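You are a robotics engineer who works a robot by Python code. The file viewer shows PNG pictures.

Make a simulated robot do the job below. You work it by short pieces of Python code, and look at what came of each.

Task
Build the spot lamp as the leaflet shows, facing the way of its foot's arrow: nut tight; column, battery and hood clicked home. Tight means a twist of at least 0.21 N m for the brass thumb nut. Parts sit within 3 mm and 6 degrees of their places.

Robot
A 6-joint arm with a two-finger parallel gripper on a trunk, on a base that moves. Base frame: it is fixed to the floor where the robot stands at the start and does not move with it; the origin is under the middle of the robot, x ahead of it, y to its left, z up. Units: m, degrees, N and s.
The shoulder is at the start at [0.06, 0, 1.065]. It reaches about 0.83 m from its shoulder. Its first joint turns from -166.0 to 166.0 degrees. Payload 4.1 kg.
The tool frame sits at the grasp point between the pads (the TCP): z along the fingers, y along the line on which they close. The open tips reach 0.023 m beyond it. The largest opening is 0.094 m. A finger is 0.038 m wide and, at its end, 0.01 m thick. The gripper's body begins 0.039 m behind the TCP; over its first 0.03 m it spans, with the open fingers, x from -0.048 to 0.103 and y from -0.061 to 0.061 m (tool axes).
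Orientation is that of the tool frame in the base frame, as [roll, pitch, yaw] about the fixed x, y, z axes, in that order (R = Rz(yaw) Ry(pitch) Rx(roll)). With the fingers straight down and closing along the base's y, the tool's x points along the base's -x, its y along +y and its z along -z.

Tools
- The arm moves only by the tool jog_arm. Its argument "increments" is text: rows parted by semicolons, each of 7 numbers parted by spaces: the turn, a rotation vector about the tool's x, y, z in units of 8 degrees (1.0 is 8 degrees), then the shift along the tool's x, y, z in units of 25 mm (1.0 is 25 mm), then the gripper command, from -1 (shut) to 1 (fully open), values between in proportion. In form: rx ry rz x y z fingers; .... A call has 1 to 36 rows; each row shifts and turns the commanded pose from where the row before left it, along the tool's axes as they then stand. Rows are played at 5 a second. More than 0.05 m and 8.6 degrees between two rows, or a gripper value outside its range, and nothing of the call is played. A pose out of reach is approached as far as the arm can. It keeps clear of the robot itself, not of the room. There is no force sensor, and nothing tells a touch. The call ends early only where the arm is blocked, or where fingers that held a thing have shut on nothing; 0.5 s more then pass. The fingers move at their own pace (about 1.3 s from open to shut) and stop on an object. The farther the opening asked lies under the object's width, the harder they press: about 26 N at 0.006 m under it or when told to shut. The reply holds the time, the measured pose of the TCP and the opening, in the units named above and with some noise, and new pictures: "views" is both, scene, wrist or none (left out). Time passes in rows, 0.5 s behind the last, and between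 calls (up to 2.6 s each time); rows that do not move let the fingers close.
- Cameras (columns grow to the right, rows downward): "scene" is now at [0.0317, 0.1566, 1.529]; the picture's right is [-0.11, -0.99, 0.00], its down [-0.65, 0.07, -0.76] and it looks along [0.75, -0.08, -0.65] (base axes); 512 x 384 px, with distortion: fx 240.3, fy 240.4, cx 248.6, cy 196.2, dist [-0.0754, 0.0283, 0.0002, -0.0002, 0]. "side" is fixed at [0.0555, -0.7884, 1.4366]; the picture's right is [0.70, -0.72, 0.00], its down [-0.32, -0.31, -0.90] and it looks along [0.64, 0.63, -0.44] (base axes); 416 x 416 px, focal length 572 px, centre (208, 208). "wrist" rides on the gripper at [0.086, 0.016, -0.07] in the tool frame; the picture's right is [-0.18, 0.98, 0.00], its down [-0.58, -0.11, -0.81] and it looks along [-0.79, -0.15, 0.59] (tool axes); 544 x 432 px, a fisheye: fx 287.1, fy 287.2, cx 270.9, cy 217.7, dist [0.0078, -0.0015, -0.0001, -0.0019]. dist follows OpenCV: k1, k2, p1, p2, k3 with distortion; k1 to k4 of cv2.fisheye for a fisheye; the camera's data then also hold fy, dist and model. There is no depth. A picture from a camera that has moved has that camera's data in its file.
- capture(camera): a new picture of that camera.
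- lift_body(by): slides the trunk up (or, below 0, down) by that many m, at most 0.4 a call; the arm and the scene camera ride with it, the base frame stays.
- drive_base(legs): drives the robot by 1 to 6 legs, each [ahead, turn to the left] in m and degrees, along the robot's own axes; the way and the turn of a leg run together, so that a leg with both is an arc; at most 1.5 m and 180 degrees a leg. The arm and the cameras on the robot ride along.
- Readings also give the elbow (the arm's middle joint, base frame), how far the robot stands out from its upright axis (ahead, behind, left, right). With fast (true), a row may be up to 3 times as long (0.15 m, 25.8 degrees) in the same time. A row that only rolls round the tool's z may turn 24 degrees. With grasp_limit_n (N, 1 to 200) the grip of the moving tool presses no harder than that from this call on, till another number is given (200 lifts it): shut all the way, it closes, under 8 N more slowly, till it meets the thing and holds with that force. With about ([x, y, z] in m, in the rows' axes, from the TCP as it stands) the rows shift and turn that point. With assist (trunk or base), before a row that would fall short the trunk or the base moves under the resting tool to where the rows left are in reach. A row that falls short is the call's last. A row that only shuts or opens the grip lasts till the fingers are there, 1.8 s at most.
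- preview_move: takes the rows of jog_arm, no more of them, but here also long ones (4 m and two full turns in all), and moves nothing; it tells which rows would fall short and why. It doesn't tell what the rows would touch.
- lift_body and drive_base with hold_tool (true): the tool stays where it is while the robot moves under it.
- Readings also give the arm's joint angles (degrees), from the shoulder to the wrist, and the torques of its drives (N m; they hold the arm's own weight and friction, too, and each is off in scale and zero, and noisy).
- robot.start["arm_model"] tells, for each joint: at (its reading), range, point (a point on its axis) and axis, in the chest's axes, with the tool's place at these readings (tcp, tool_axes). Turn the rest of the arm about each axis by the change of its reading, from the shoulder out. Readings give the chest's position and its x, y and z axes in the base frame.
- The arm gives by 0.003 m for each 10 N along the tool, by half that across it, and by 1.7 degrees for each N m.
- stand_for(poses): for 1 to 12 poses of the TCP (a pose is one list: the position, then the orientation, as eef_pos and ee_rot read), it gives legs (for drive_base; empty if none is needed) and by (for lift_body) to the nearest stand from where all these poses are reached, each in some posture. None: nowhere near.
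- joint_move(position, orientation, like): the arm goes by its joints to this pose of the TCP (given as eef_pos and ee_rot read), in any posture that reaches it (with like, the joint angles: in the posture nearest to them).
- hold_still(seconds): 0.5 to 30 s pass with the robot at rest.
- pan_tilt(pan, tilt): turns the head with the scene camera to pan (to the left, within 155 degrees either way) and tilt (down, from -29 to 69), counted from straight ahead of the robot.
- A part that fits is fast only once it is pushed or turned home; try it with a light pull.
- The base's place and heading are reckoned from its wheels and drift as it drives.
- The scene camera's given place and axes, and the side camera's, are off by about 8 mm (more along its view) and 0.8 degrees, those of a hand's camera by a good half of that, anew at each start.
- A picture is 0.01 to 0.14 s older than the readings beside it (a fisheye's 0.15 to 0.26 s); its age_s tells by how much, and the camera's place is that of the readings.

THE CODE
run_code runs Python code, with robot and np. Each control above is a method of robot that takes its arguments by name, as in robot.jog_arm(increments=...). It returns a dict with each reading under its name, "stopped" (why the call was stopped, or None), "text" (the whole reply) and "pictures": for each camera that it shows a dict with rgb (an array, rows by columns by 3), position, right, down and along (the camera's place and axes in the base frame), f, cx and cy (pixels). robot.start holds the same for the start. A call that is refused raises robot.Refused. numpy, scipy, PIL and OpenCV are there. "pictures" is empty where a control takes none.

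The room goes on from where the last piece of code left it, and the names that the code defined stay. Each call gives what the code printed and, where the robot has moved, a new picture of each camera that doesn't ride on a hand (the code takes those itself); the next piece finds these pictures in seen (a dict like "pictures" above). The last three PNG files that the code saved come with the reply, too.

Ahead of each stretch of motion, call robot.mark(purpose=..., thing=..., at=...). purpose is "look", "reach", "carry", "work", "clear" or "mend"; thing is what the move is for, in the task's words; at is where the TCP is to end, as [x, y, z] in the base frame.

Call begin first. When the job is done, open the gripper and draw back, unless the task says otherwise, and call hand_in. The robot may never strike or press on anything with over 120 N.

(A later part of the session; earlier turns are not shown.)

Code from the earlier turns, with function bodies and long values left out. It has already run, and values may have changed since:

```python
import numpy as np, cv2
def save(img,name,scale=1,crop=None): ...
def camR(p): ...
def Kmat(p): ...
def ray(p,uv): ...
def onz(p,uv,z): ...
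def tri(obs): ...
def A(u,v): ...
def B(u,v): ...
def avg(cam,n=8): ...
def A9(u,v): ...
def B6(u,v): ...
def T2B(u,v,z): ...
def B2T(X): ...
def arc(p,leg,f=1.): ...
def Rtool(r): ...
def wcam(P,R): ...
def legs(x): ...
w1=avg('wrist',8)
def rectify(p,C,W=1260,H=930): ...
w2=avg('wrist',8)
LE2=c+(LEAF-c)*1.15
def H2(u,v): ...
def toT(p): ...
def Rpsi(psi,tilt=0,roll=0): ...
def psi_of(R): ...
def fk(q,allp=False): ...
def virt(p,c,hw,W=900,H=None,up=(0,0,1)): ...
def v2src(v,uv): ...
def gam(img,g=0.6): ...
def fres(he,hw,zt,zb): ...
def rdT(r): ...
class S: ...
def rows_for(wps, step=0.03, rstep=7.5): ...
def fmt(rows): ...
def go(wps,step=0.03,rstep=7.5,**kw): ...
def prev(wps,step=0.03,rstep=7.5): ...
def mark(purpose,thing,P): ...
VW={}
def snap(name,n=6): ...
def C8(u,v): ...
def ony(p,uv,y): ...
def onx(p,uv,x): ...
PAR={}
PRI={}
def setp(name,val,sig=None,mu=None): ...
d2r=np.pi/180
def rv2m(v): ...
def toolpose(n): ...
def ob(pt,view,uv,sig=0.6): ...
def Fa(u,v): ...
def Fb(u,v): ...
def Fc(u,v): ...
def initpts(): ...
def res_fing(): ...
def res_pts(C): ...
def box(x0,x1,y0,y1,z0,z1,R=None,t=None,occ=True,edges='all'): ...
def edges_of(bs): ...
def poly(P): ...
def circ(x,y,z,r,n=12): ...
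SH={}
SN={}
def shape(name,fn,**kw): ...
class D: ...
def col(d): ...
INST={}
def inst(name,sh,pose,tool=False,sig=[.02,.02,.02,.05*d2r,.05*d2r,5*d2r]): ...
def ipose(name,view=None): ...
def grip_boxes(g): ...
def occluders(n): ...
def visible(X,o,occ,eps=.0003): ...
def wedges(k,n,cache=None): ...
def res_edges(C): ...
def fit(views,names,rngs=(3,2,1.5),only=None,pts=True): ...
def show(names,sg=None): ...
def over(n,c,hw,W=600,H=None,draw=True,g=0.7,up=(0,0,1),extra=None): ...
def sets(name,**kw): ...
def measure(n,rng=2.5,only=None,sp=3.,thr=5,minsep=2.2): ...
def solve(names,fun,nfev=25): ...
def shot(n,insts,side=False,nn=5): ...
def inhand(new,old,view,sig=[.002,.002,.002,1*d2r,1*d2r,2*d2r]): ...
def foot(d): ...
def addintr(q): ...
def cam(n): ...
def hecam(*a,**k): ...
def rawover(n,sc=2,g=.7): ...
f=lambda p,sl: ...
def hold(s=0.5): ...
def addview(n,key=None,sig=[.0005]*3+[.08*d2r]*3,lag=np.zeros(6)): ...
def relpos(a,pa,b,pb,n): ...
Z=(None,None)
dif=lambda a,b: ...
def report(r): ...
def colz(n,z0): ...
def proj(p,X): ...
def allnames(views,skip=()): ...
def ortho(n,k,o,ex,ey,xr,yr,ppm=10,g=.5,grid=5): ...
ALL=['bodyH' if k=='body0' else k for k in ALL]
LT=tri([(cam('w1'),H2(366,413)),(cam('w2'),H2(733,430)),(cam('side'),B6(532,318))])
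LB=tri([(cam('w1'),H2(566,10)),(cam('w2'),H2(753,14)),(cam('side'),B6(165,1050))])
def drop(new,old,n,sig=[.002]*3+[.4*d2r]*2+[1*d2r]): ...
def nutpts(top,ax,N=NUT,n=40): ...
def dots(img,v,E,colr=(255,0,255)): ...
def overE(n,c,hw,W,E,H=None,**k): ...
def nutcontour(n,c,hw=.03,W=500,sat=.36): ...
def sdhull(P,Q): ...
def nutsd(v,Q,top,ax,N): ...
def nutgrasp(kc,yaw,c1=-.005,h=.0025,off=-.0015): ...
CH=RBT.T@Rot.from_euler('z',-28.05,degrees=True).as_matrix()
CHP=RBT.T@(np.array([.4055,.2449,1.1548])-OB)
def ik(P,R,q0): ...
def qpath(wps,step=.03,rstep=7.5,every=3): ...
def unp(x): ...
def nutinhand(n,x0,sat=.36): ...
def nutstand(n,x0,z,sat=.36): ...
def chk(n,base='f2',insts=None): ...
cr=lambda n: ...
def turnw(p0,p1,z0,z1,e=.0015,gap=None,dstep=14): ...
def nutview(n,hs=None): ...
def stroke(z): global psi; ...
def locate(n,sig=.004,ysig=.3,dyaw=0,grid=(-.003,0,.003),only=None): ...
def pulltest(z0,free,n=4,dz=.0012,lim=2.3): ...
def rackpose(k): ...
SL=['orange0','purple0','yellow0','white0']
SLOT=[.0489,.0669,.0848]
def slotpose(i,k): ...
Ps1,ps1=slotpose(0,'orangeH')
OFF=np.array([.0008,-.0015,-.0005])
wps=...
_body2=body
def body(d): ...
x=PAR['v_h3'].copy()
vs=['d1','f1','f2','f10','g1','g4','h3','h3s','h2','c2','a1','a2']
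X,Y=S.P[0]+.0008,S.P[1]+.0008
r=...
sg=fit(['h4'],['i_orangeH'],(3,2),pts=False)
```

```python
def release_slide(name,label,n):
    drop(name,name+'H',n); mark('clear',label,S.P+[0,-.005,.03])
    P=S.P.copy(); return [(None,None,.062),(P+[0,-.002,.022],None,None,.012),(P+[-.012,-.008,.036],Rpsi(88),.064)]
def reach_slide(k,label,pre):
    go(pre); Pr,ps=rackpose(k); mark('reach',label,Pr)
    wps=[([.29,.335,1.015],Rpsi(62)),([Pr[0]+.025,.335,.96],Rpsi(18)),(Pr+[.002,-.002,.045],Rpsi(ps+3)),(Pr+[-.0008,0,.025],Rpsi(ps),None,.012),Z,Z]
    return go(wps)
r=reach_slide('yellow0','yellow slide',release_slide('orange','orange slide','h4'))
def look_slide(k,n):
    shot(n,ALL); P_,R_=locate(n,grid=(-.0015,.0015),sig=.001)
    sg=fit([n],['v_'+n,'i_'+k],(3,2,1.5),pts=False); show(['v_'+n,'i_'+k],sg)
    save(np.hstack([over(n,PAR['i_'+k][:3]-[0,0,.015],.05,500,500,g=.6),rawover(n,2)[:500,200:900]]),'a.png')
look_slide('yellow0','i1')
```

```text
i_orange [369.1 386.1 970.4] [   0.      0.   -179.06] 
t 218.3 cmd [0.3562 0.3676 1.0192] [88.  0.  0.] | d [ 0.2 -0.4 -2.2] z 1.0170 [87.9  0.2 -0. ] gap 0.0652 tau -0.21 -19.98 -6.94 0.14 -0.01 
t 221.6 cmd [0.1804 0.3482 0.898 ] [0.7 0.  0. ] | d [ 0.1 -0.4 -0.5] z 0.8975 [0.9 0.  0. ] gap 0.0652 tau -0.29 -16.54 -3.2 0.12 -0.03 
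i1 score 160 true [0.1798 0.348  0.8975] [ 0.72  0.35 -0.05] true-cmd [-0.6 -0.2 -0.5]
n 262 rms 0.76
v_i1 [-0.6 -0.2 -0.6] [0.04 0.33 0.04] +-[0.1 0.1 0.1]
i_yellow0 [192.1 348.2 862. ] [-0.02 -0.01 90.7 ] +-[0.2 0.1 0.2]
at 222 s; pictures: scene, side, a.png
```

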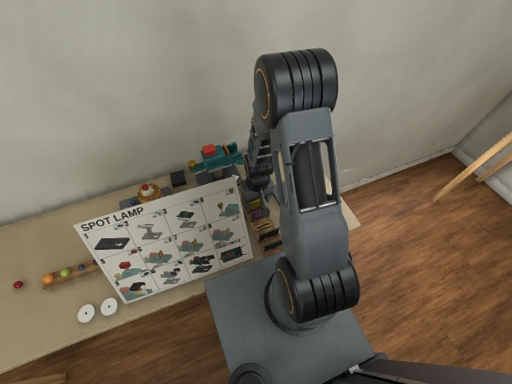

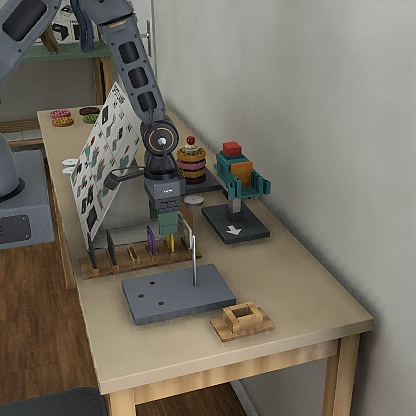

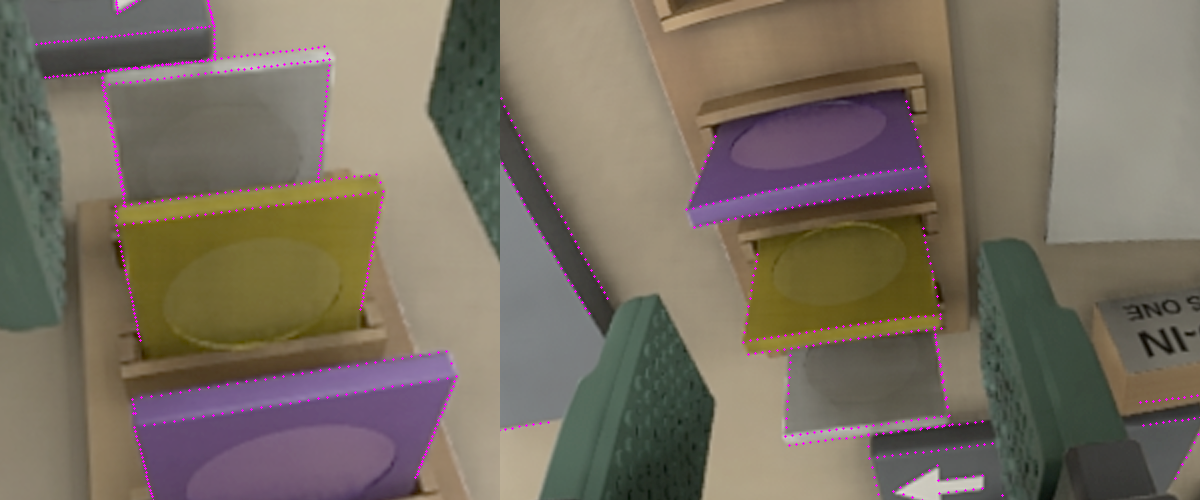

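```python
SLOT=[D('body').s0+.018*i for i in range(3)]; OFF=np.array([.0009,-.0008,-.002])
def take_slide(name,label,i,n0,n1,n2):
    k=name+'0'; Pr,ps=rackpose(k); e=PAR['v_'+n0][:3]
    go([(Pr-e*[.7,1,.5],Rpsi(ps),.06,.01),(None,None,0.0),Z],grasp_limit_n=18)
    shot(n1,ALL); locate(n1,grid=(0,),sig=.001)
    INST[k]=('slide',False); inhand(name+'H',k,n1,sig=[.0007,.0003,.0005,1*d2r,.2*d2r,1*d2r]); INST[k]=('rslide',False); ALL[:]=[name+'H' if x==k else x for x in ALL]
    Ps,ps=slotpose(i,name+'H'); ps+=.3; mark('carry',label,Ps-[0,0,.034])
    wps=[(S.P+[0,0,.02],None,None,.01),(S.P+[.003,-.002,.075],None),([S.P[0]+.035,.332,1.0],Rpsi(25)),([.315,.325,1.035],Rpsi(70)),(Ps-OFF+[0,-.006,.018],Rpsi(ps),None,.025),(Ps-OFF+[0,0,.004],None,None,.008),Z,Z]
    go(wps); shot(n2,ALL,True); VW[n2+'s']['inst']=[name+'H','body']; locate(n2,grid=(-.001,.001),sig=.001)
    sg=fit([n2,n2+'s'],['v_'+n2,'i_'+name+'H'],(3,2,1.5),pts=False); show(['v_'+n2,'i_'+name+'H'],sg)
    d=relpos(name+'H',[0,0,-D('slide').h],'body',[SLOT[i],0,D('body').rh],n2)
    save(np.hstack([over(n2,Ps+[0,0,-.055],.05,700,600,g=.55),over(n2+'s',Ps+[0,0,-.055],.045,500,600,g=.55)]),'b.png'); return d
d=take_slide('yellow','yellow slide',1,'i1','i2','i3')
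```

```text
t 223.9 cmd [0.1815 0.3483 0.8732] [0.7 0.  0. ] | d [ 0.3 -0.7 -1.4] z 0.8718 [0.9 0.  0. ] gap 0.0491 tau -0.79 -16.68 -2.71 0.08 0.0 
i2 score 132 true [0.1814 0.3482 0.8724] [ 1.    0.05 -0.1 ] true-cmd [-0.1 -0.1 -0.8]
t 228.2 cmd [0.3682 0.3571 1.0218] [91.5  0.   0. ] | d [ 1.6  0.3 -2.3] z 1.0195 [91.7  0.3  0. ] gap 0.0491 tau -0.31 -21.3 -6.66 0.02 0.09 
i3 score 271 true [0.3693 0.3573 1.0187] [91.45  0.47 -0.14] true-cmd [ 1.2  0.1 -3.1]
n 445 rms 0.56
v_i3 [ 1.2  0.1 -3. ] [-0.47  0.13 -0.04] +-[0.1 0.1 0.1]
i_yellowH [ 10.4  -0.  -10.2] [ 0.24  0.14 89.86] +-[0.3 0.1 0.3]
offset mm [ 0.  -0.1  2.1] rot [ -0.71  -0.63 -89.58]
at 228 s; pictures: scene, side, b.png
```

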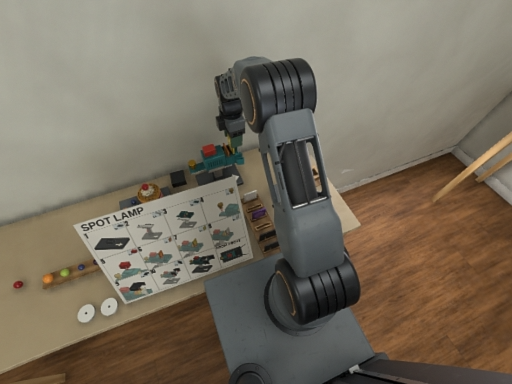

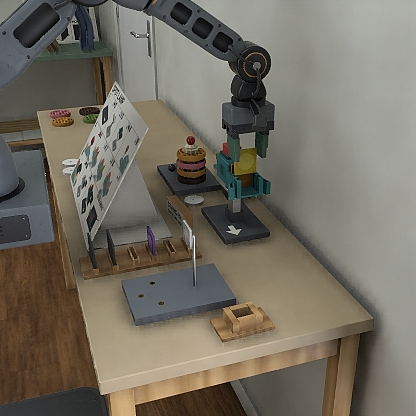

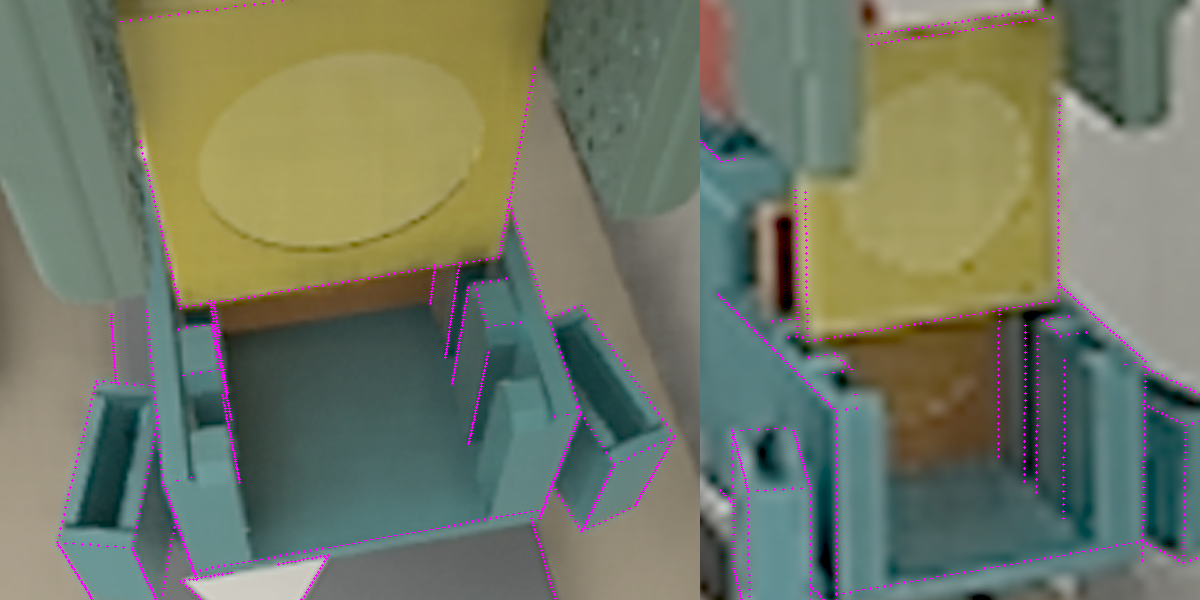

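```python
def put_slide(name,i,d,n):
    X,Y=S.P[0]-d[0],S.P[1]-d[1]-.0002; zs=S.P[2]-d[2]-.0354
    r=go([([X,Y,S.P[2]-.0005],Rpsi(91.4)),([X,Y,S.P[2]-.012],None,None,.003),Z])
    if r['joint torques'][1]<-20.3: r=go([([X,Y,zs+.003],None,None,.006),([X,Y,zs-.0013],None,None,.0022),Z,Z])
    shot(n,ALL,True); locate(n,grid=(0,),sig=.0015); fit([n],['i_'+name+'H'],(3,2),pts=False)
    relpos(name+'H',[0,0,-D('slide').h],'body',[SLOT[i],0,.004],n)
    save(np.hstack([over(n,S.P+[0,0,-.035],.05,600,500,g=.55),over(n+'s',S.P+[0,0,-.035],.045,400,500,g=.55)]),'b.png')
put_slide('yellow',1,d,'i4')
```

```text
t 229.7 cmd [0.3681 0.357  1.0098] [91.4  0.   0. ] | d [ 0.2 -1.1 -2. ] z 1.0078 [91.3 -0.1  0. ] gap 0.0491 tau 1.13 -21.6 -5.98 0.07 -0.1 
t 231.3 cmd [0.3681 0.357  0.983 ] [91.4  0.   0. ] | d [ 1.1 -0.5 -0.6] z 0.9824 [91.3  0.   0. ] gap 0.0491 tau 1.08 -21.34 -6.11 -0.06 -0.07 
i4 score 289 true [0.3688 0.357  0.9808] [91.05  0.11 -0.16] true-cmd [ 0.7 -0.  -2.2]
n 411 rms 0.62
offset mm [-0.1  0.1 -0.5] rot [ -0.57  -0.42 -90.  ]
at 231 s; pictures: scene, side, b.png
```

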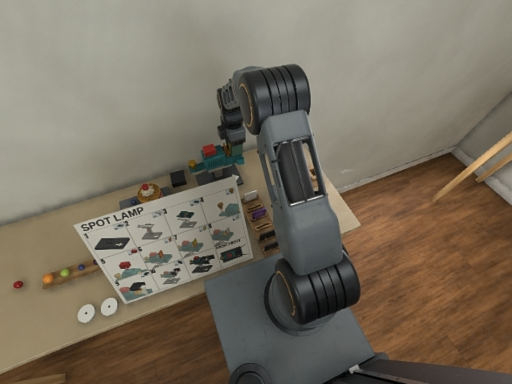

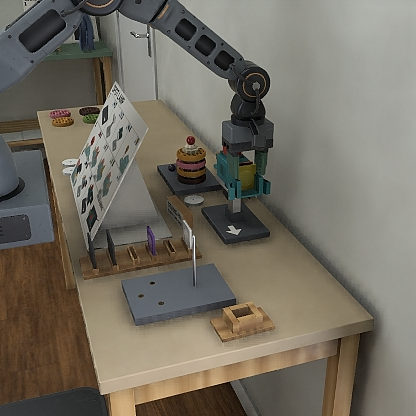

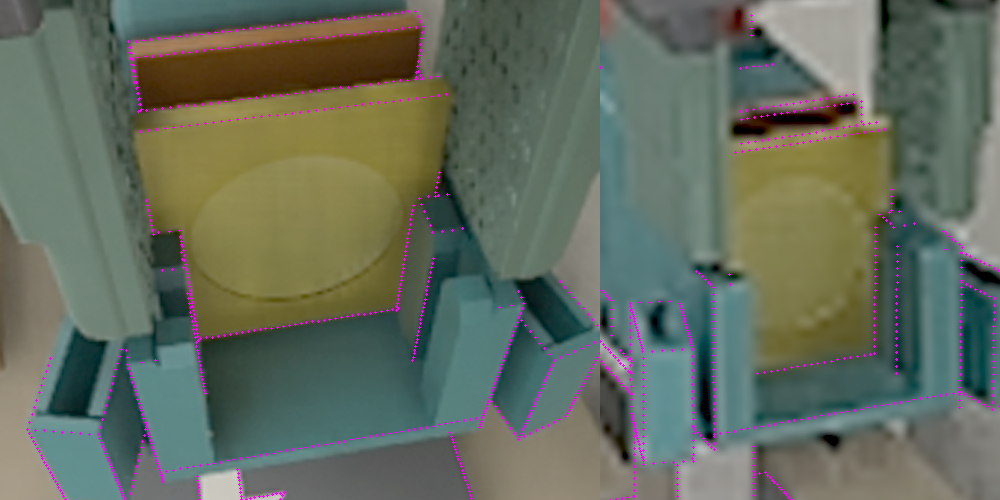

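```python
r=reach_slide('white0','clear slide',release_slide('yellow','yellow slide','i4'))
look_slide('white0','j1')
```

```text
i_yellow [368.9 367.6 970.5] [   0.      0.   -179.11] 
t 233.2 cmd [0.3561 0.349  1.019 ] [88.  0.  0.] | d [ 1.1  0.3 -0.6] z 1.0184 [87.8 -0.1  0.2] gap 0.0653 tau -0.9 -20.02 -7.07 0.12 0.02 
t 236.5 cmd [0.2207 0.349  0.898 ] [1.3 0.  0. ] | d [ 0.6 -0.8 -1.2] z 0.8968 [ 1.4  0.  -0. ] gap 0.0653 tau -0.25 -17.5 -3.58 0.11 0.01 
j1 score 102 true [0.2224 0.3496 0.8971] [1.23 0.42 0.1 ] true-cmd [ 1.7  0.5 -0.9]
n 197 rms 0.78
v_j1 [ 1.6 -0.2 -1.8] [-0.09  0.12  0.05] +-[0.1 0.2 0.2]
i_white0 [231.7 348.3 861.9] [-0.01  0.   90.98] +-[0.2 0.1 0.2]
at 237 s; pictures: scene, side, a.png
```

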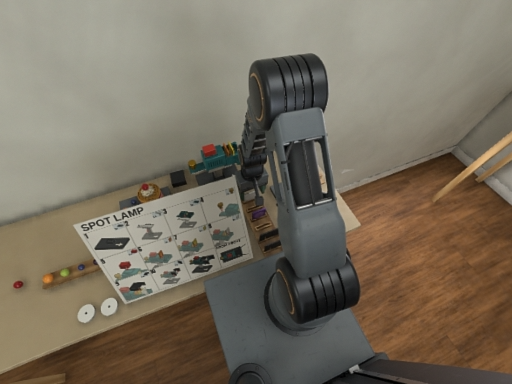

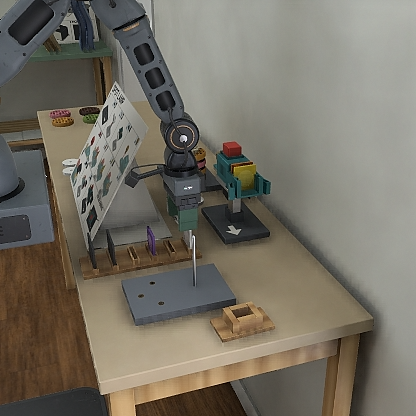

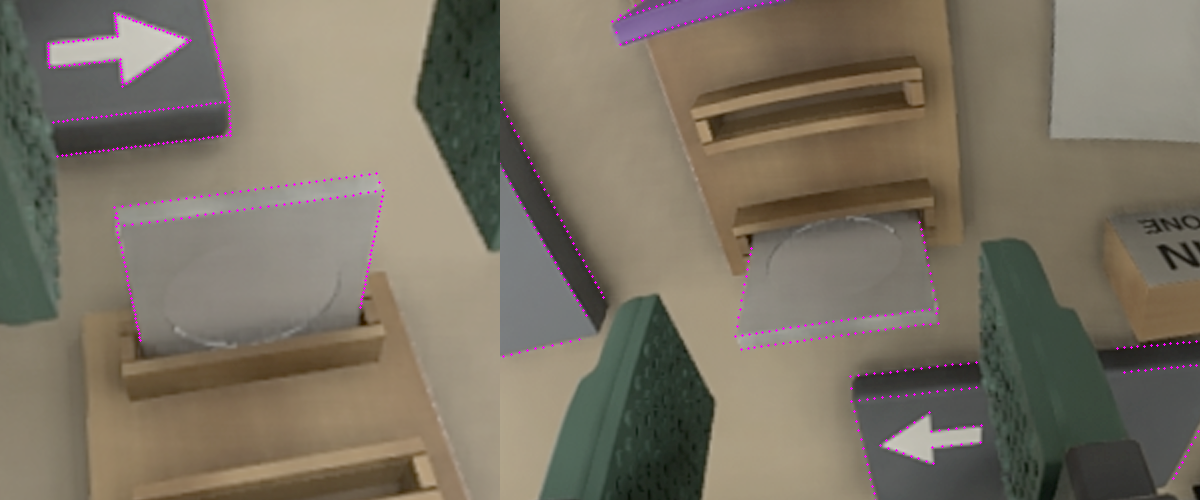

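```python
OFF=np.array([.0009,-.0004,-.0025])
d=take_slide('white','clear slide',2,'j1','j2','j3')
```

```text
t 238.6 cmd [0.2196 0.3482 0.8738] [1. 0. 0.] | d [ 1.4 -0.2 -2. ] z 0.8718 [ 0.8 -0.   0.1] gap 0.0491 tau -0.45 -17.74 -3.11 0.08 0.03 
j2 score 123 true [0.2207 0.3481 0.8722] [0.86 0.18 0.06] true-cmd [ 1.1 -0.1 -1.5]
t 242.9 cmd [0.3686 0.3384 1.0221] [91.1  0.   0. ] | d [1.7 0.8 0.2] z 1.0223 [90.9 -0.   0.1] gap 0.0491 tau -0.5 -21.86 -6.55 0.02 0.03 
j3 score 259 true [0.3702 0.3386 1.0199] [90.79  0.29 -0.1 ] true-cmd [ 1.6  0.2 -2.2]
n 400 rms 0.49
v_j3 [ 1.6  0.2 -2.2] [-0.29  0.09 -0.28] +-[0.1 0.2 0.1]
i_whiteH [ 11.   -0.1 -10.2] [ 0.28 -0.03 90.01] +-[0.3 0.1 0.2]
offset mm [0.7 0.  3.3] rot [ -0.72  -0.42 -90.09]
at 243 s; pictures: scene, side, b.png
```

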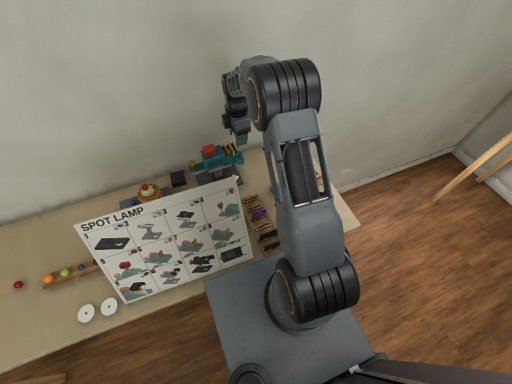

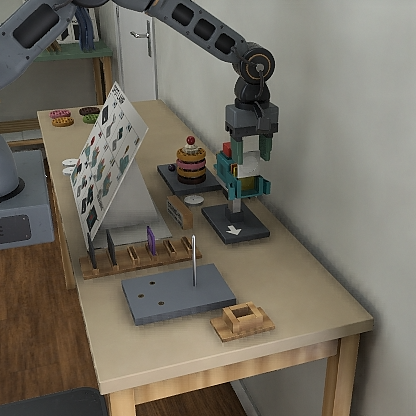

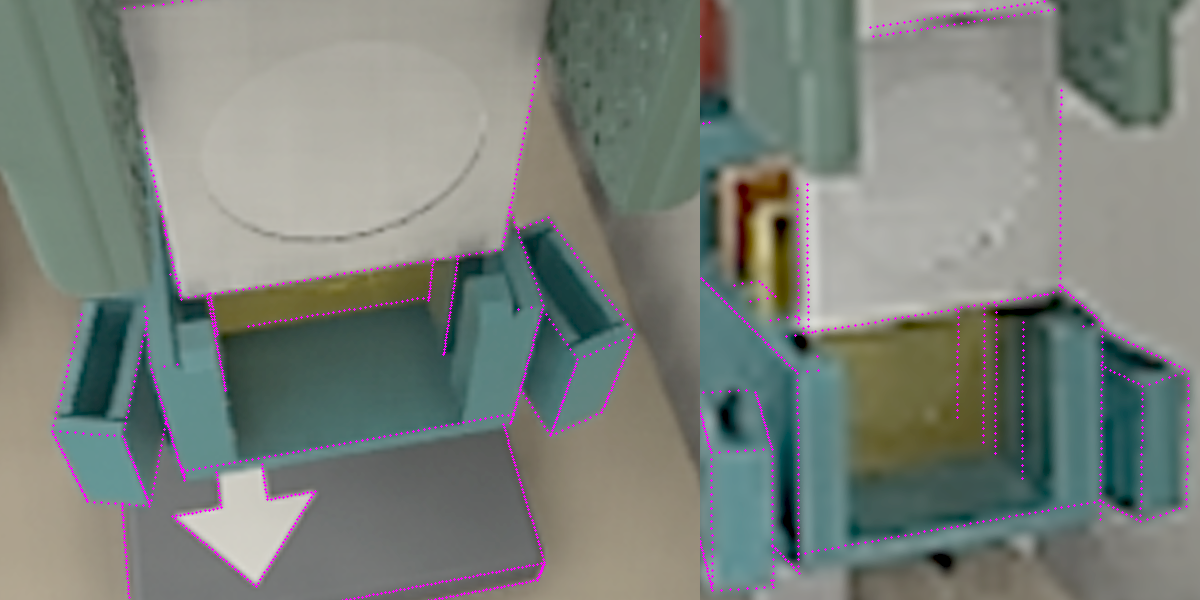

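```python
put_slide('white',2,d,'j4')
ht=tri([(cam('f6'),H2(722,222)),(cam('f1'),H2(210,37)),(cam('w2'),Fb(414,81))]); print(ht)
cs=np.array([onz(cam('f6'),H2(*uv),ht[0][2]) for uv in ((722,222),(835,176),(792,61),(663,116))]); print(cs,cs.mean(0),np.linalg.norm(cs-np.roll(cs,1,0),axis=1),np.degrees(np.arctan2(*(cs-np.roll(cs,1,0))[:,1::-1].T)))
hc=cs.mean(0)
save(np.vstack([np.hstack([over(n,hc-[0,0,.01],.05,400,400,g=.45,draw=False,extra=cs) for n in pr]) for pr in (('f1','f6','g4'),('w2','a0','side'))]),'a.png')
```

```text
t 244.2 cmd [0.3679 0.3381 1.0101] [91.4  0.   0. ] | d [-0.   0.5 -0.5] z 1.0096 [91.4  0.   0.1] gap 0.0491 tau -0.72 -21.65 -6.48 -0.02 0.08 
t 245.9 cmd [0.3679 0.3381 0.9821] [91.4  0.   0. ] | d [ 1.3 -2.4  0.4] z 0.9825 [91.3 -0.3  0.1] gap 0.0491 tau 0.64 -20.37 -5.72 0.19 -0.02 
j4 score 241 true [0.3687 0.3383 0.9808] [91.11  0.17 -0.07] true-cmd [ 0.8  0.2 -1.3]
n 306 rms 0.5
offset mm [-0.8 -0.1 -0.3] rot [ -0.59  -0.32 -89.71]
(array([0.4515, 0.5594, 0.8413]), [np.float64(0.012822977878164199), np.float64(0.029185010773569355), np.float64(0.017670955617819513)])
[[0.4419 0.5495 0.8413]
 [0.4467 0.6    0.8413]
 [0.3939 0.6032 0.8413]
 [0.3889 0.5528 0.8413]] [0.4179 0.5764 0.8413] [0.0531 0.0507 0.053  0.0507] [ -3.5662  84.5827 176.4607 -95.5912]
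at 246 s; pictures: scene, side, b.png, a.png
```

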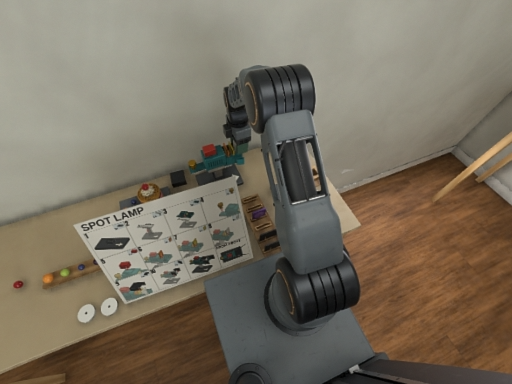

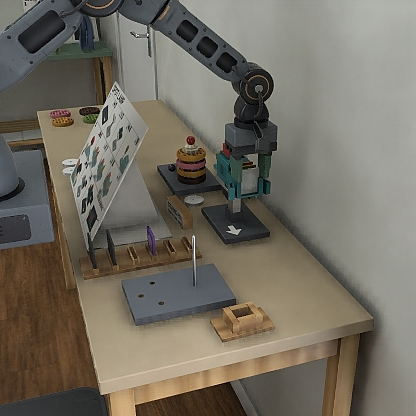

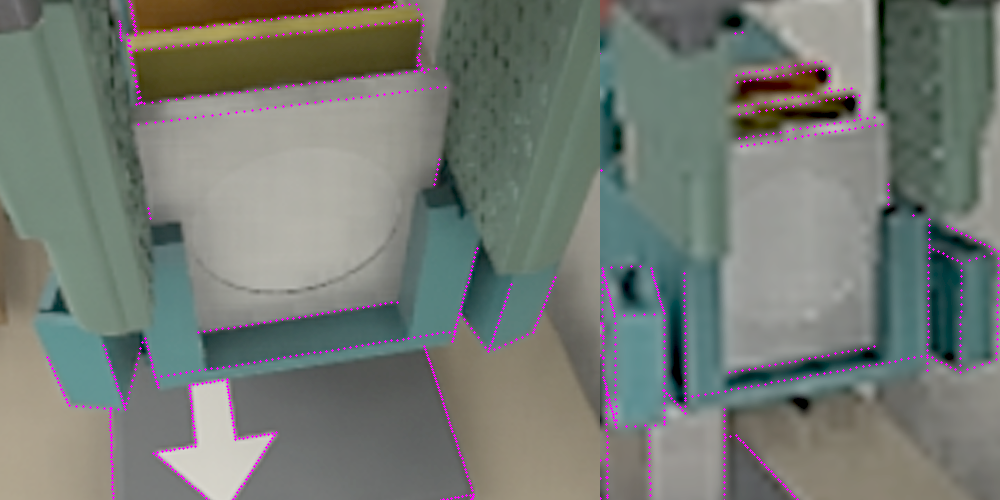

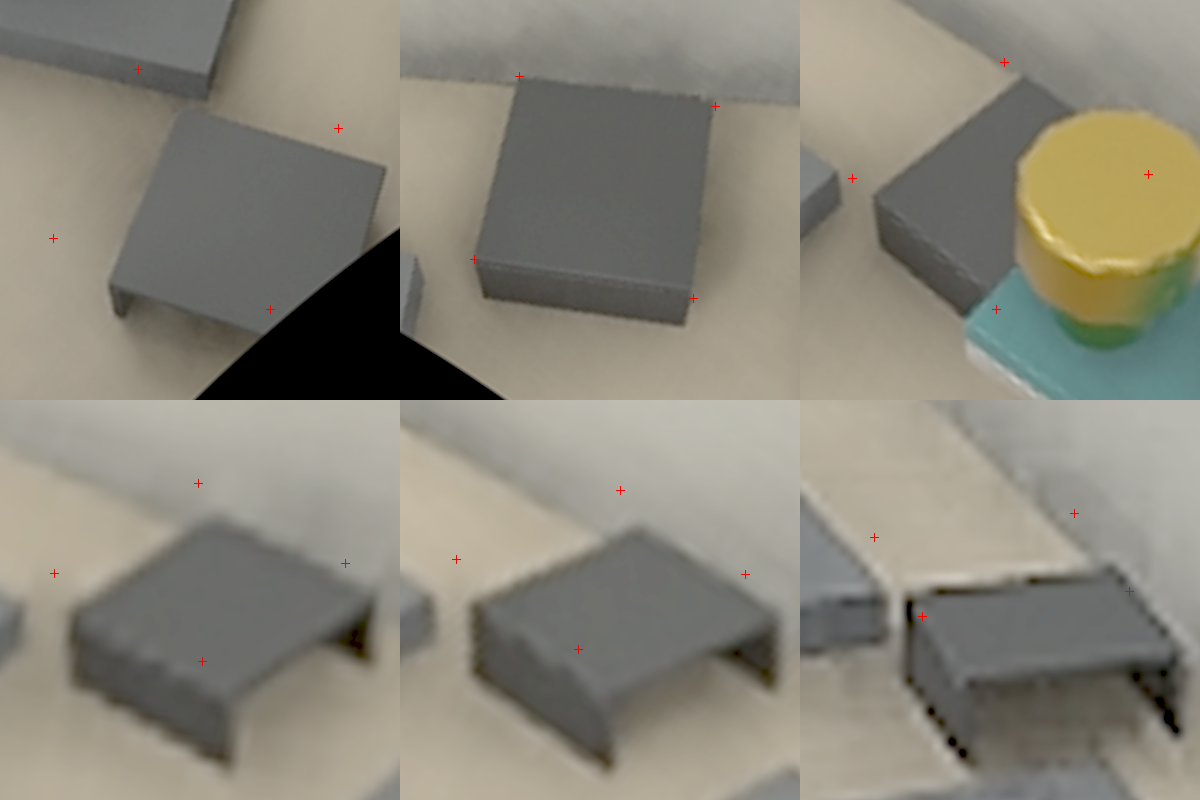

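```python
cs=np.array([onz(cam('f6'),H2(*uv),.824) for uv in ((722,222),(835,176),(792,61),(663,116))]); hc=cs.mean(0); print(hc,np.linalg.norm(cs-np.roll(cs,1,0),axis=1))
def hood(d): return [box(-d.l,d.l,-d.w,d.w,-d.t,0,edges='top')]+[box(-d.l,d.l,s*d.w,s*(d.w-d.t),-d.h,0,edges=[6,7,10] if s>0 else [4,5,8]) for s in (1,-1)]
shape('hood',hood,l=(27.6,1),w=(29,1),h=(23,2),t=(2.5,.1))
inst('hood0','hood',[*hc,-94.5]); ALL.append('hood0')
vs=['f1','f2','f6','f7','f8','g4','w2','a0','a1','side']
for n in vs: VW[n]['inst'].append('hood0')
sg=fit(vs,['i_hood0','s_hood'],(5,3,2,1.5),only=['hood0'],pts=False); show(['i_hood0','s_hood'],sg)
hc=PAR['i_hood0'][:3]
save(np.hstack([over(n,hc-[0,0,.01],.05,400,400,g=.45) for n in ('f1','f7','w2')]),'a.png')
print('donut plate',onz(cam('f6'),H2(953,44),.816),onz(cam('f1'),H2(256,147),.816),onz(cam('f1'),H2(66,308),.816))
ch=tri([(cam('f1'),H2(179,470)),(cam('side'),B(483,42))]); print('cherry',ch)
def segd(P,a,b): t=np.clip((P-a)@(b-a)/((b-a)@(b-a)),0,1); return np.linalg.norm(P-a-t[:,None]*(b-a),axis=1).min()
LE=np.array([LT[0]*f+LB[0]*(1-f)+[0,dv,0] for f in np.linspace(.5,1,8) for dv in np.linspace(0,.3,31)])
def leafclear(q,chp=None):
    P,R,pts=fk(q,True); pts=pts@CH.T+(CHP if chp is None else chp); P=CH@P+(CHP if chp is None else chp)
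    return np.round([segd(LE,pts[1],pts[3]),segd(LE,pts[3],pts[5]),segd(LE,pts[5],P)],3)
for P in ([hc[0],hc[1],.827],[hc[0],hc[1],.87]):
    q,e=ik(np.array(P),Rpsi(-94.5),[-18,70,0,50,0,50,110]); print(q.round(0),round(e,3),leafclear(q))
save(np.hstack([rectify(w2,LE2,1260*2,930*2)[1340:1860,100:700],rectify(w1,LE2,1260*2,930*2)[1340:1860,1180:1780]]),'b.png')
```

```text
[0.4283 0.5773 0.824 ] [0.0579 0.0553 0.0577 0.0552]
n 488 rms 0.56
i_hood0 [430.8 578.  821.8] [  0.01  -0.01 -93.19] +-[0.1 0.  0.1]
s_hood l=27.8 w=29.4 h=24.6 t=2.5
donut plate [0.4294 0.6806 0.816 ] [0.4078 0.6216 0.816 ] [0.405  0.8067 0.816 ]
cherry (array([0.3405, 0.6848, 0.9258]), [np.float64(0.0008606178154455173), np.float64(0.000860617815445717)])
[-18.  85.   0.  36.   0.  59. 112.] 0.0 [0.099 0.063 0.257]
[-18.  78.   0.  43.   0.  59. 112.] 0.0 [0.137 0.099 0.252]
at 246 s; pictures: a.png, b.png
```

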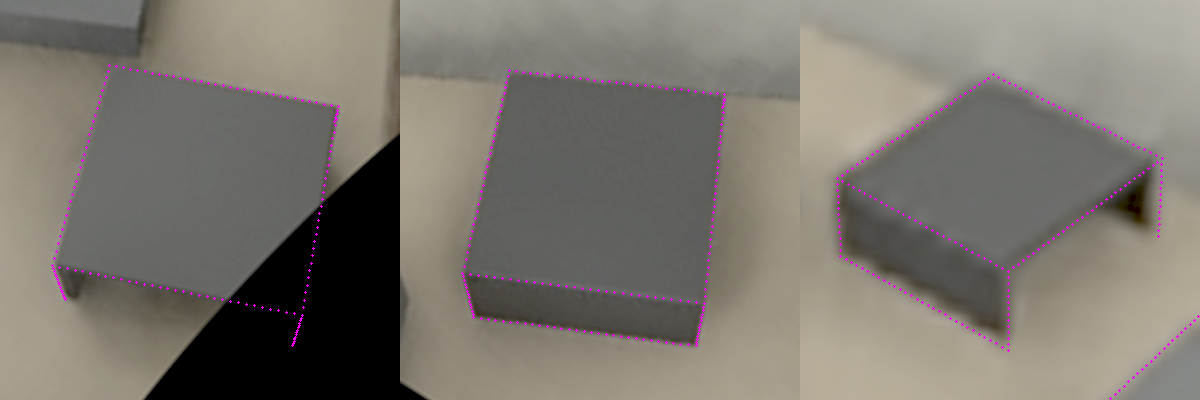

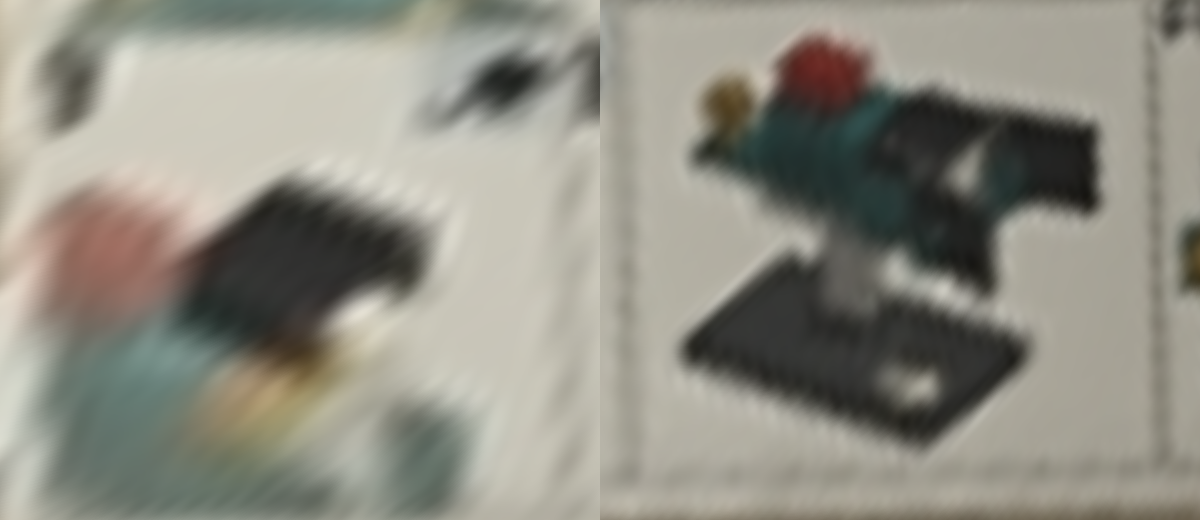

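```python
tc=hecam(PAR['he']); print('rail corners',onz(tc,H2(190,555),-.039),onz(tc,H2(875,495),-.039))
drop('white','whiteH','j4'); mark('clear','clear slide',S.P+[0,0,.05]); P=S.P.copy()
go([(None,None,.062),(P+[0,-.002,.022],None,None,.012),(P+[0,0,.05],Rpsi(85),.074)])
Ph=np.array([hc[0],hc[1],.8325]); psh=-93.2
mark('reach','hood',Ph)
wps=[([.38,.40,1.045],Rpsi(25)),([.40,.50,1.035],Rpsi(-45)),([.422,.572,.985],Rpsi(-88)),([.427,.579,.93],Rpsi(psh)),([.428,.579,.868],None,None,.02),Z,Z]
qs=qpath(wps,rstep=8,every=0); print(np.min([leafclear(q) for q in qs],0)); prev(wps,rstep=8)
r=go(wps,rstep=8)
shot('k1',ALL,True); VW['k1s']['inst']=['hood0']
save(np.hstack([over('k1',hc-[0,0,.01],.05,500,500,g=.45),rawover('k1',2)[:500,200:900]]),'a.png')
```

```text
rail corners [ 0.0266 -0.0453 -0.039 ] [ 0.0264  0.046  -0.039 ]
i_white [368.6 349.3 970.6] [   0.      0.   -178.81] 
t 247.8 cmd [0.3679 0.3381 1.0321] [85.  0.  0.] | d [ 1.2  0.3 -1.2] z 1.0309 [85.4  0.2  0. ] gap 0.074 tau -0.28 -20.55 -6.83 -0.02 -0.04 
[0.139 0.1   0.202]
31 every row is in reach
t 254.1 cmd [0.428 0.579 0.868] [-93.2   0.    0. ] | d [ 1.6  0.2 -1. ] z 0.8670 [-93.1   0.1  -0.1] gap 0.074 tau -0.89 -25.64 -6.77 -0.08 0.03
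at 254 s; pictures: scene, side, a.png
```

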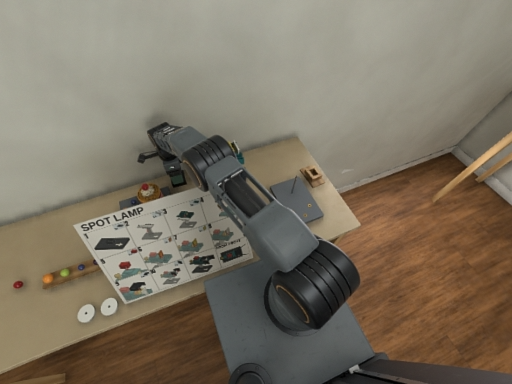

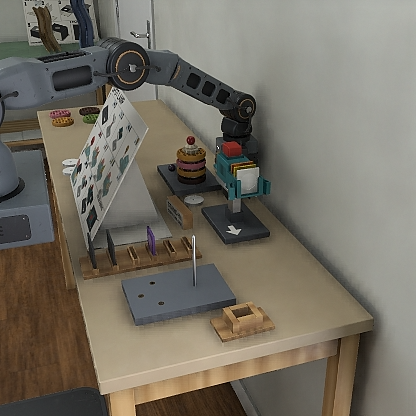

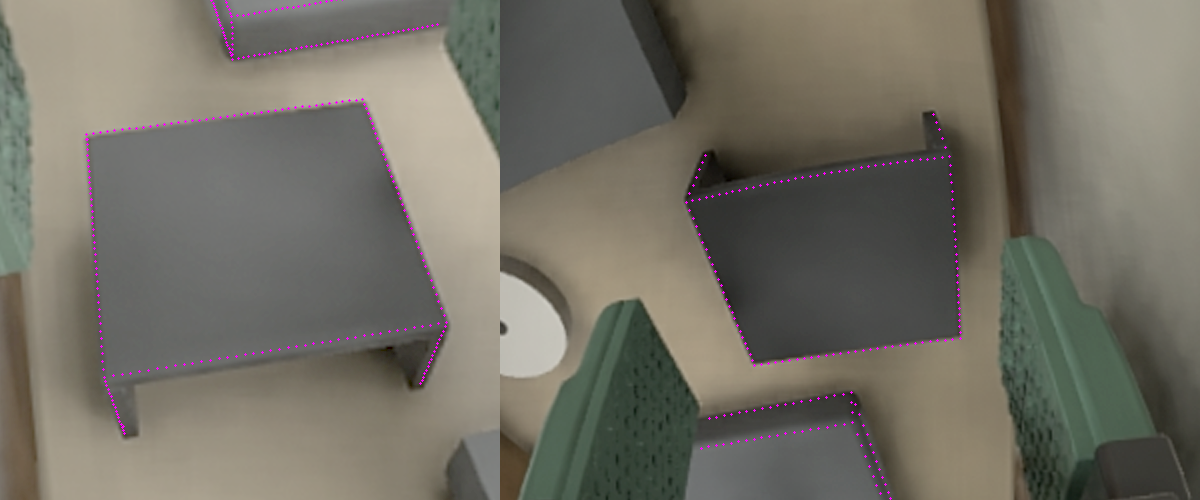

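```python
sets('hood',t=(3,.1),h=(23.5,.7)); VW['k1']['inst']=['hood0','foot']; PRI['v_k1'][1][:3]=.001
sg=fit(vs+['k1'],['i_hood0','s_hood','v_k1'],(3,2,1.5),only=['hood0','foot'],pts=False); show(['i_hood0','s_hood','v_k1'],sg)
hc=PAR['i_hood0'][:3]; psh=np.degrees(PAR['i_hood0'][5]-PAR['v_k1'][5]); Ph=np.array([hc[0],hc[1],.8305])-PAR['v_k1'][:3]
r=go([(Ph+[0,0,.025],Rpsi(psh),.072),(Ph,None,None,.009),(None,None,0.0),Z],grasp_limit_n=200)
shot('k2',['hood0','foot']); locate('k2',grid=(0,),sig=.001)
inhand('hoodH','hood0','k2',sig=[.001,.0003,.0007,.2*d2r,.7*d2r,.3*d2r]); ALL[:]=['hoodH' if x=='hood0' else x for x in ALL]; show(['i_hoodH']); VW['k2']['inst']=['hoodH','foot']
HX=.0672
Rb,tb=ipose('body'); c=tb+Rb@[HX,0,.0395]; psb=np.degrees(PAR['i_body'][5]); Pt=c-rv2m([0,0,psb*d2r])@(PAR['i_hoodH'][:3]-[0,0,D('hood').h]); print(Pt)
mark('carry','hood',Pt)
OFF=np.array([.001,0,-.001])
wps=[(S.P+[0,0,.02],None,None,.01),([.427,.579,.96],None),([.42,.555,1.025],None),([.40,.48,1.05],Rpsi(-91)),(Pt-OFF+[.004,.02,.058],Rpsi(psb)),(Pt-OFF+[0,0,.045],None),(Pt-OFF+[0,0,.026],None,None,.01),Z,Z]
prev(wps); r=go(wps)
shot('k3',ALL,True); VW['k3s']['inst']=['hoodH','body','white','bat']; locate('k3',grid=(-.001,.001),sig=.001)
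sg=fit(['k3','k3s'],['v_k3','i_hoodH'],(3,2,1.5),pts=False); show(['v_k3','i_hoodH'],sg)
d=relpos('hoodH',[0,0,-D('hood').h],'body',[HX,0,.0395],'k3')
save(np.hstack([over('k3',Pt+[0,0,-.01],.06,700,600,g=.5),over('k3s',Pt+[0,0,-.02],.05,500,600,g=.5)]),'b.png')
```

```text
n 1412 rms 0.56
i_hood0 [430.8 578.  821.8] [  0.01  -0.02 -93.21] +-[0.1 0.  0.1]
s_hood l=27.8 w=29.4 h=24.5 t=3.0
v_k1 [ 1.4 -1.5 -2.1] [ 0.06 -0.06  0.11] +-[0.1 0.2 0.2]
t 256.5 cmd [0.4294 0.5795 0.8326] [-93.3   0.    0. ] | d [ 0.6 -0.8 -1.3] z 0.8313 [-93.5   0.1  -0.1] gap 0.0583 tau -0.4 -25.35 -6.39 -0.05 0.03 
k2 score 42 true [0.4311 0.5782 0.8305] [-93.27   0.1   -0.06] true-cmd [ 1.7 -1.3 -2.1]
i_hoodH [ 0.2 -0.3 -8.7] [-0.05 -0.12  0.05] 
[0.3694 0.3668 0.9847]
21 every row is in reach
t 260.8 cmd [0.3684 0.3668 1.0117] [-89.1   0.    0. ] | d [ 0.7  0.5 -1.9] z 1.0098 [-89.4  -0.2  -0.2] gap 0.0583 tau -0.23 -21.25 -6.28 -0.02 0.03 
k3 score 157 true [0.3696 0.368  1.0084] [-89.22  -0.26  -0.02] true-cmd [ 1.2  1.2 -3.3]
n 292 rms 0.7
v_k3 [ 1.2  1.3 -3.3] [-0.25 -0.03 -0.11] +-[0.1 0.1 0.1]
i_hoodH [ 0.3 -0.4 -8.8] [-0.08 -0.19 -0.15] +-[0.1 0.1 0.1]
offset mm [ 0.1  0.9 23.6] rot [-0.5  -0.1  -0.26]
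at 261 s; pictures: scene, side, b.png
```

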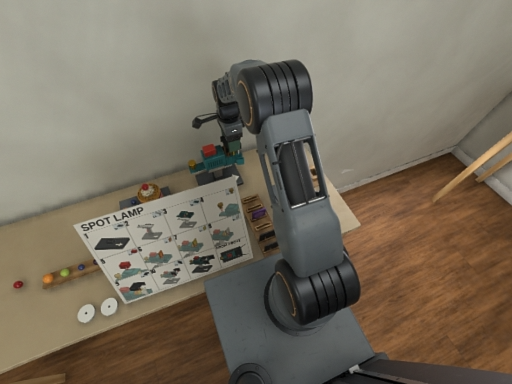

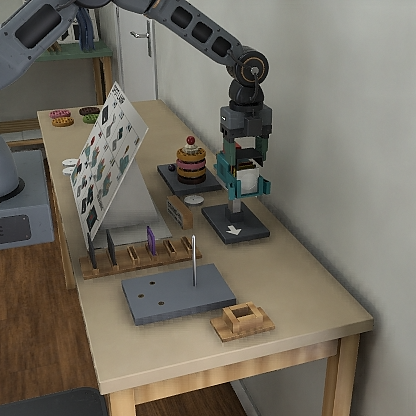

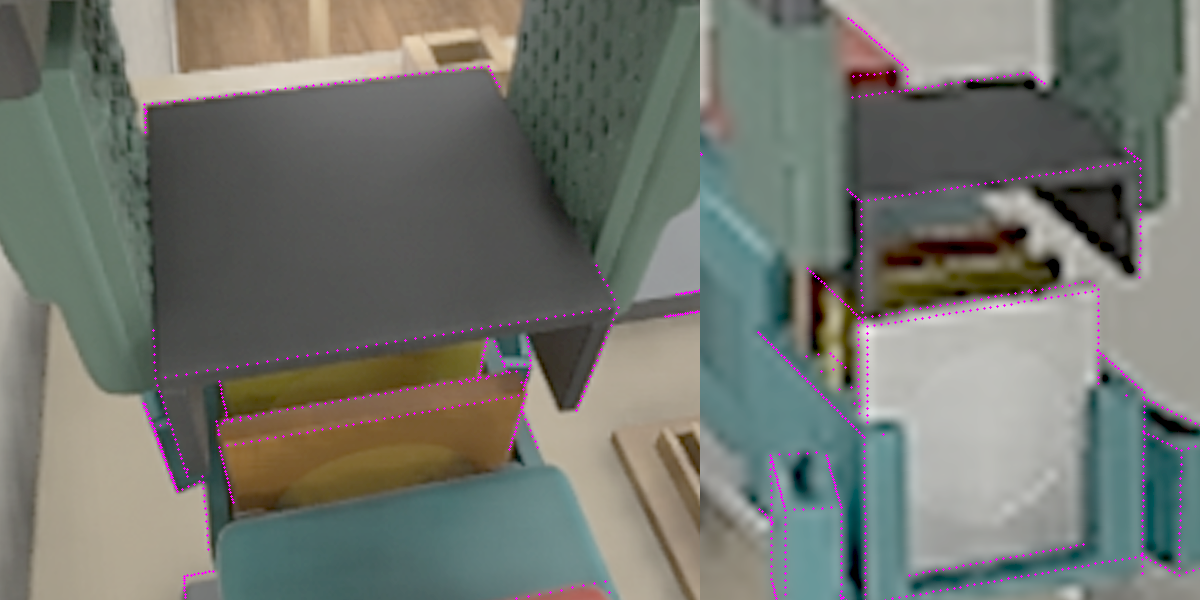

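```python
X,Y=S.P[0]-.0002,S.P[1]-.0011; zs=S.P[2]-.0236
r=go([([X,Y,S.P[2]-.001],Rpsi(-88.9)),([X,Y,S.P[2]-.013],None,None,.003),Z])
if r['joint torques'][1]<-20.3: r=go([([X,Y,zs-.0015],None,None,.003),Z,Z])
shot('k4',ALL,True); VW['k4s']['inst']=['hoodH','body','white','bat']; locate('k4',grid=(-.001,.001),sig=.001)
sg=fit(['k4','k4s'],['v_k4','i_hoodH'],(3,2,1.5),pts=False); show(['v_k4','i_hoodH'],sg)
d=relpos('hoodH',[0,0,-D('hood').h],'body',[HX,0,.0395],'k4')
save(np.hstack([over('k4',Pt+[0,0,-.02],.06,700,600,g=.5),over('k4s',Pt+[0,0,-.03],.05,500,600,g=.5)]),'b.png')
```

```text
t 262.1 cmd [0.3682 0.3657 0.9987] [-88.9   0.    0. ] | d [ 0.5 -0.  -1.4] z 0.9973 [-89.   -0.2  -0.1] gap 0.0583 tau -0.71 -21.92 -6.14 -0.06 0.08 
t 263.6 cmd [0.3682 0.3657 0.9866] [-88.9   0.    0. ] | d [ 0.6  1.6 -1.1] z 0.9855 [-88.9  -0.   -0.1] gap 0.0583 tau 0.27 -19.85 -5.74 0.03 -0.01 
k4 score 141 true [0.3687 0.3673 0.9844] [-88.64  -0.02   0.  ] true-cmd [ 0.5  1.6 -2.2]
n 242 rms 0.59
v_k4 [ 0.5  1.6 -2.3] [0.   0.02 0.28] +-[0.1 0.1 0.1]
i_hoodH [ 0.3 -0.4 -8.8] [-0.05 -0.24  0.03] +-[0.1 0.1 0.1]
offset mm [-0.7  0.3 -0.5] rot [-0.31 -0.08  0.52]
at 264 s; pictures: scene, side, b.png
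```

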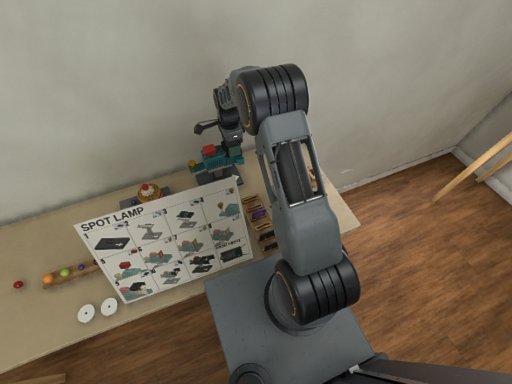

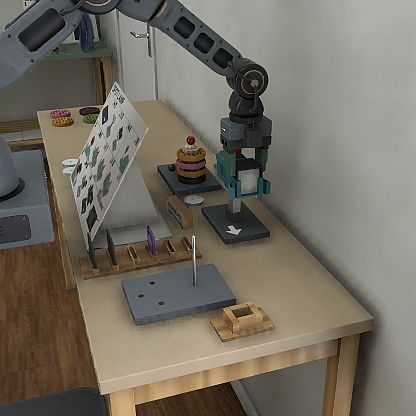

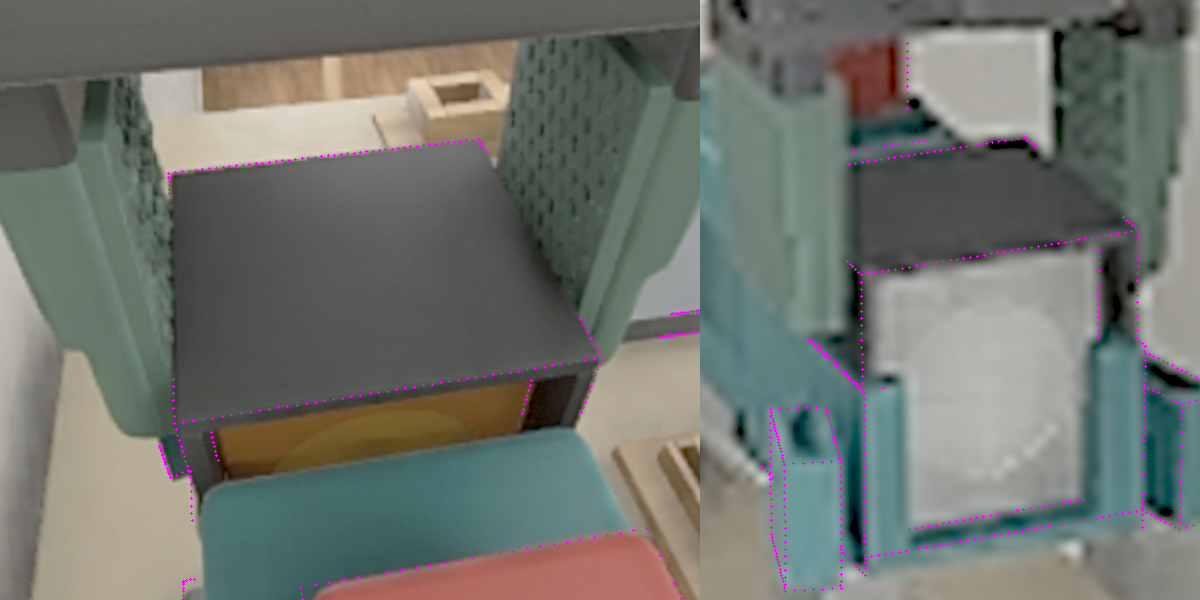

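```python
mark('work','hood',Pt)
z0=S.P[2]
r=go([([X,Y,z0-.005],None,None,.0025),Z])
r=go([([X-.0003,Y,z0-.0095],None,None,.0025),Z,Z])
shot('k5',ALL,True)
X+=.0003; Y+=.0004
z=pulltest(z0+.001,-21.9,4,lim=2.5)
r=go([Z]); shot('k6',ALL,True); locate('k5',grid=(0,),sig=.002); locate('k6',grid=(0,),sig=.002)
save(np.hstack([dif('k5','k6'),cv2.resize(dif('k4s','k6s')[130:238,190:298],None,fx=4,fy=4)]),'a.png')
```

```text
t 264.3 cmd [0.3682 0.3657 0.9816] [-88.9   0.    0. ] | d [0.5 1.6 3.9] z 0.9855 [-88.9  -0.   -0.1] gap 0.0583 tau 0.76 -15.76 -3.58 0.0 0.0 
t 265.2 cmd [0.3679 0.3657 0.9771] [-88.9   0.    0. ] | d [0.8 1.5 8.3] z 0.9854 [-88.9   0.   -0.2] gap 0.0583 tau 0.55 -10.55 -1.32 -0.42 0.03 
t 265.9 cmd [0.3685 0.3661 0.9876] [-88.9   0.    0. ] | d [ 0.3  1.2 -2.1] z 0.9855 [-88.9  -0.   -0.1] gap 0.0583 tau 0.9 -20.73 -6.26 0.23 -0.03 
t 266.4 cmd [0.3685 0.3661 0.9888] [-88.9   0.    0. ] | d [ 0.3  1.2 -3.3] z 0.9855 [-88.9  -0.   -0.1] gap 0.0583 tau 0.71 -23.84 -6.81 0.48 0.07 
t 266.9 cmd [0.3685 0.3661 0.99  ] [-88.9   0.    0. ] | d [ 0.3  1.2 -4.5] z 0.9855 [-88.9  -0.   -0.1] gap 0.0583 tau 0.44 -24.33 -7.01 0.39 -0.02 
t 267.7 cmd [0.3685 0.3661 0.9912] [-88.9   0.    0. ] | d [ 0.7 -0.8 -0.8] z 0.9904 [-88.9  -0.1  -0.1] gap 0.0583 tau -0.72 -20.96 -6.48 0.12 0.06 
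t 268.3 cmd [0.3685 0.3661 0.9924] [-88.9   0.    0. ] | d [ 0.4 -1.7 -1.4] z 0.9910 [-88.9  -0.1  -0.1] gap 0.0583 tau -0.67 -21.77 -6.39 0.09 0.02 
t 268.6 cmd [0.3685 0.3661 0.9924] [-88.9   0.    0. ] | d [ 0.5 -1.7 -1.4] z 0.9910 [-88.9  -0.1  -0.1] gap 0.0583 tau -0.58 -21.25 -6.59 0.01 0.04 
k5 score 130 true [0.3689 0.3678 0.9842] [-88.69  -0.07  -0.12] true-cmd [1.1 2.1 7.1]
k6 score 152 true [0.3685 0.3669 0.99  ] [-88.69  -0.22  -0.07] true-cmd [ 0.   0.8 -2.4]
at 269 s; pictures: scene, side, a.png
```

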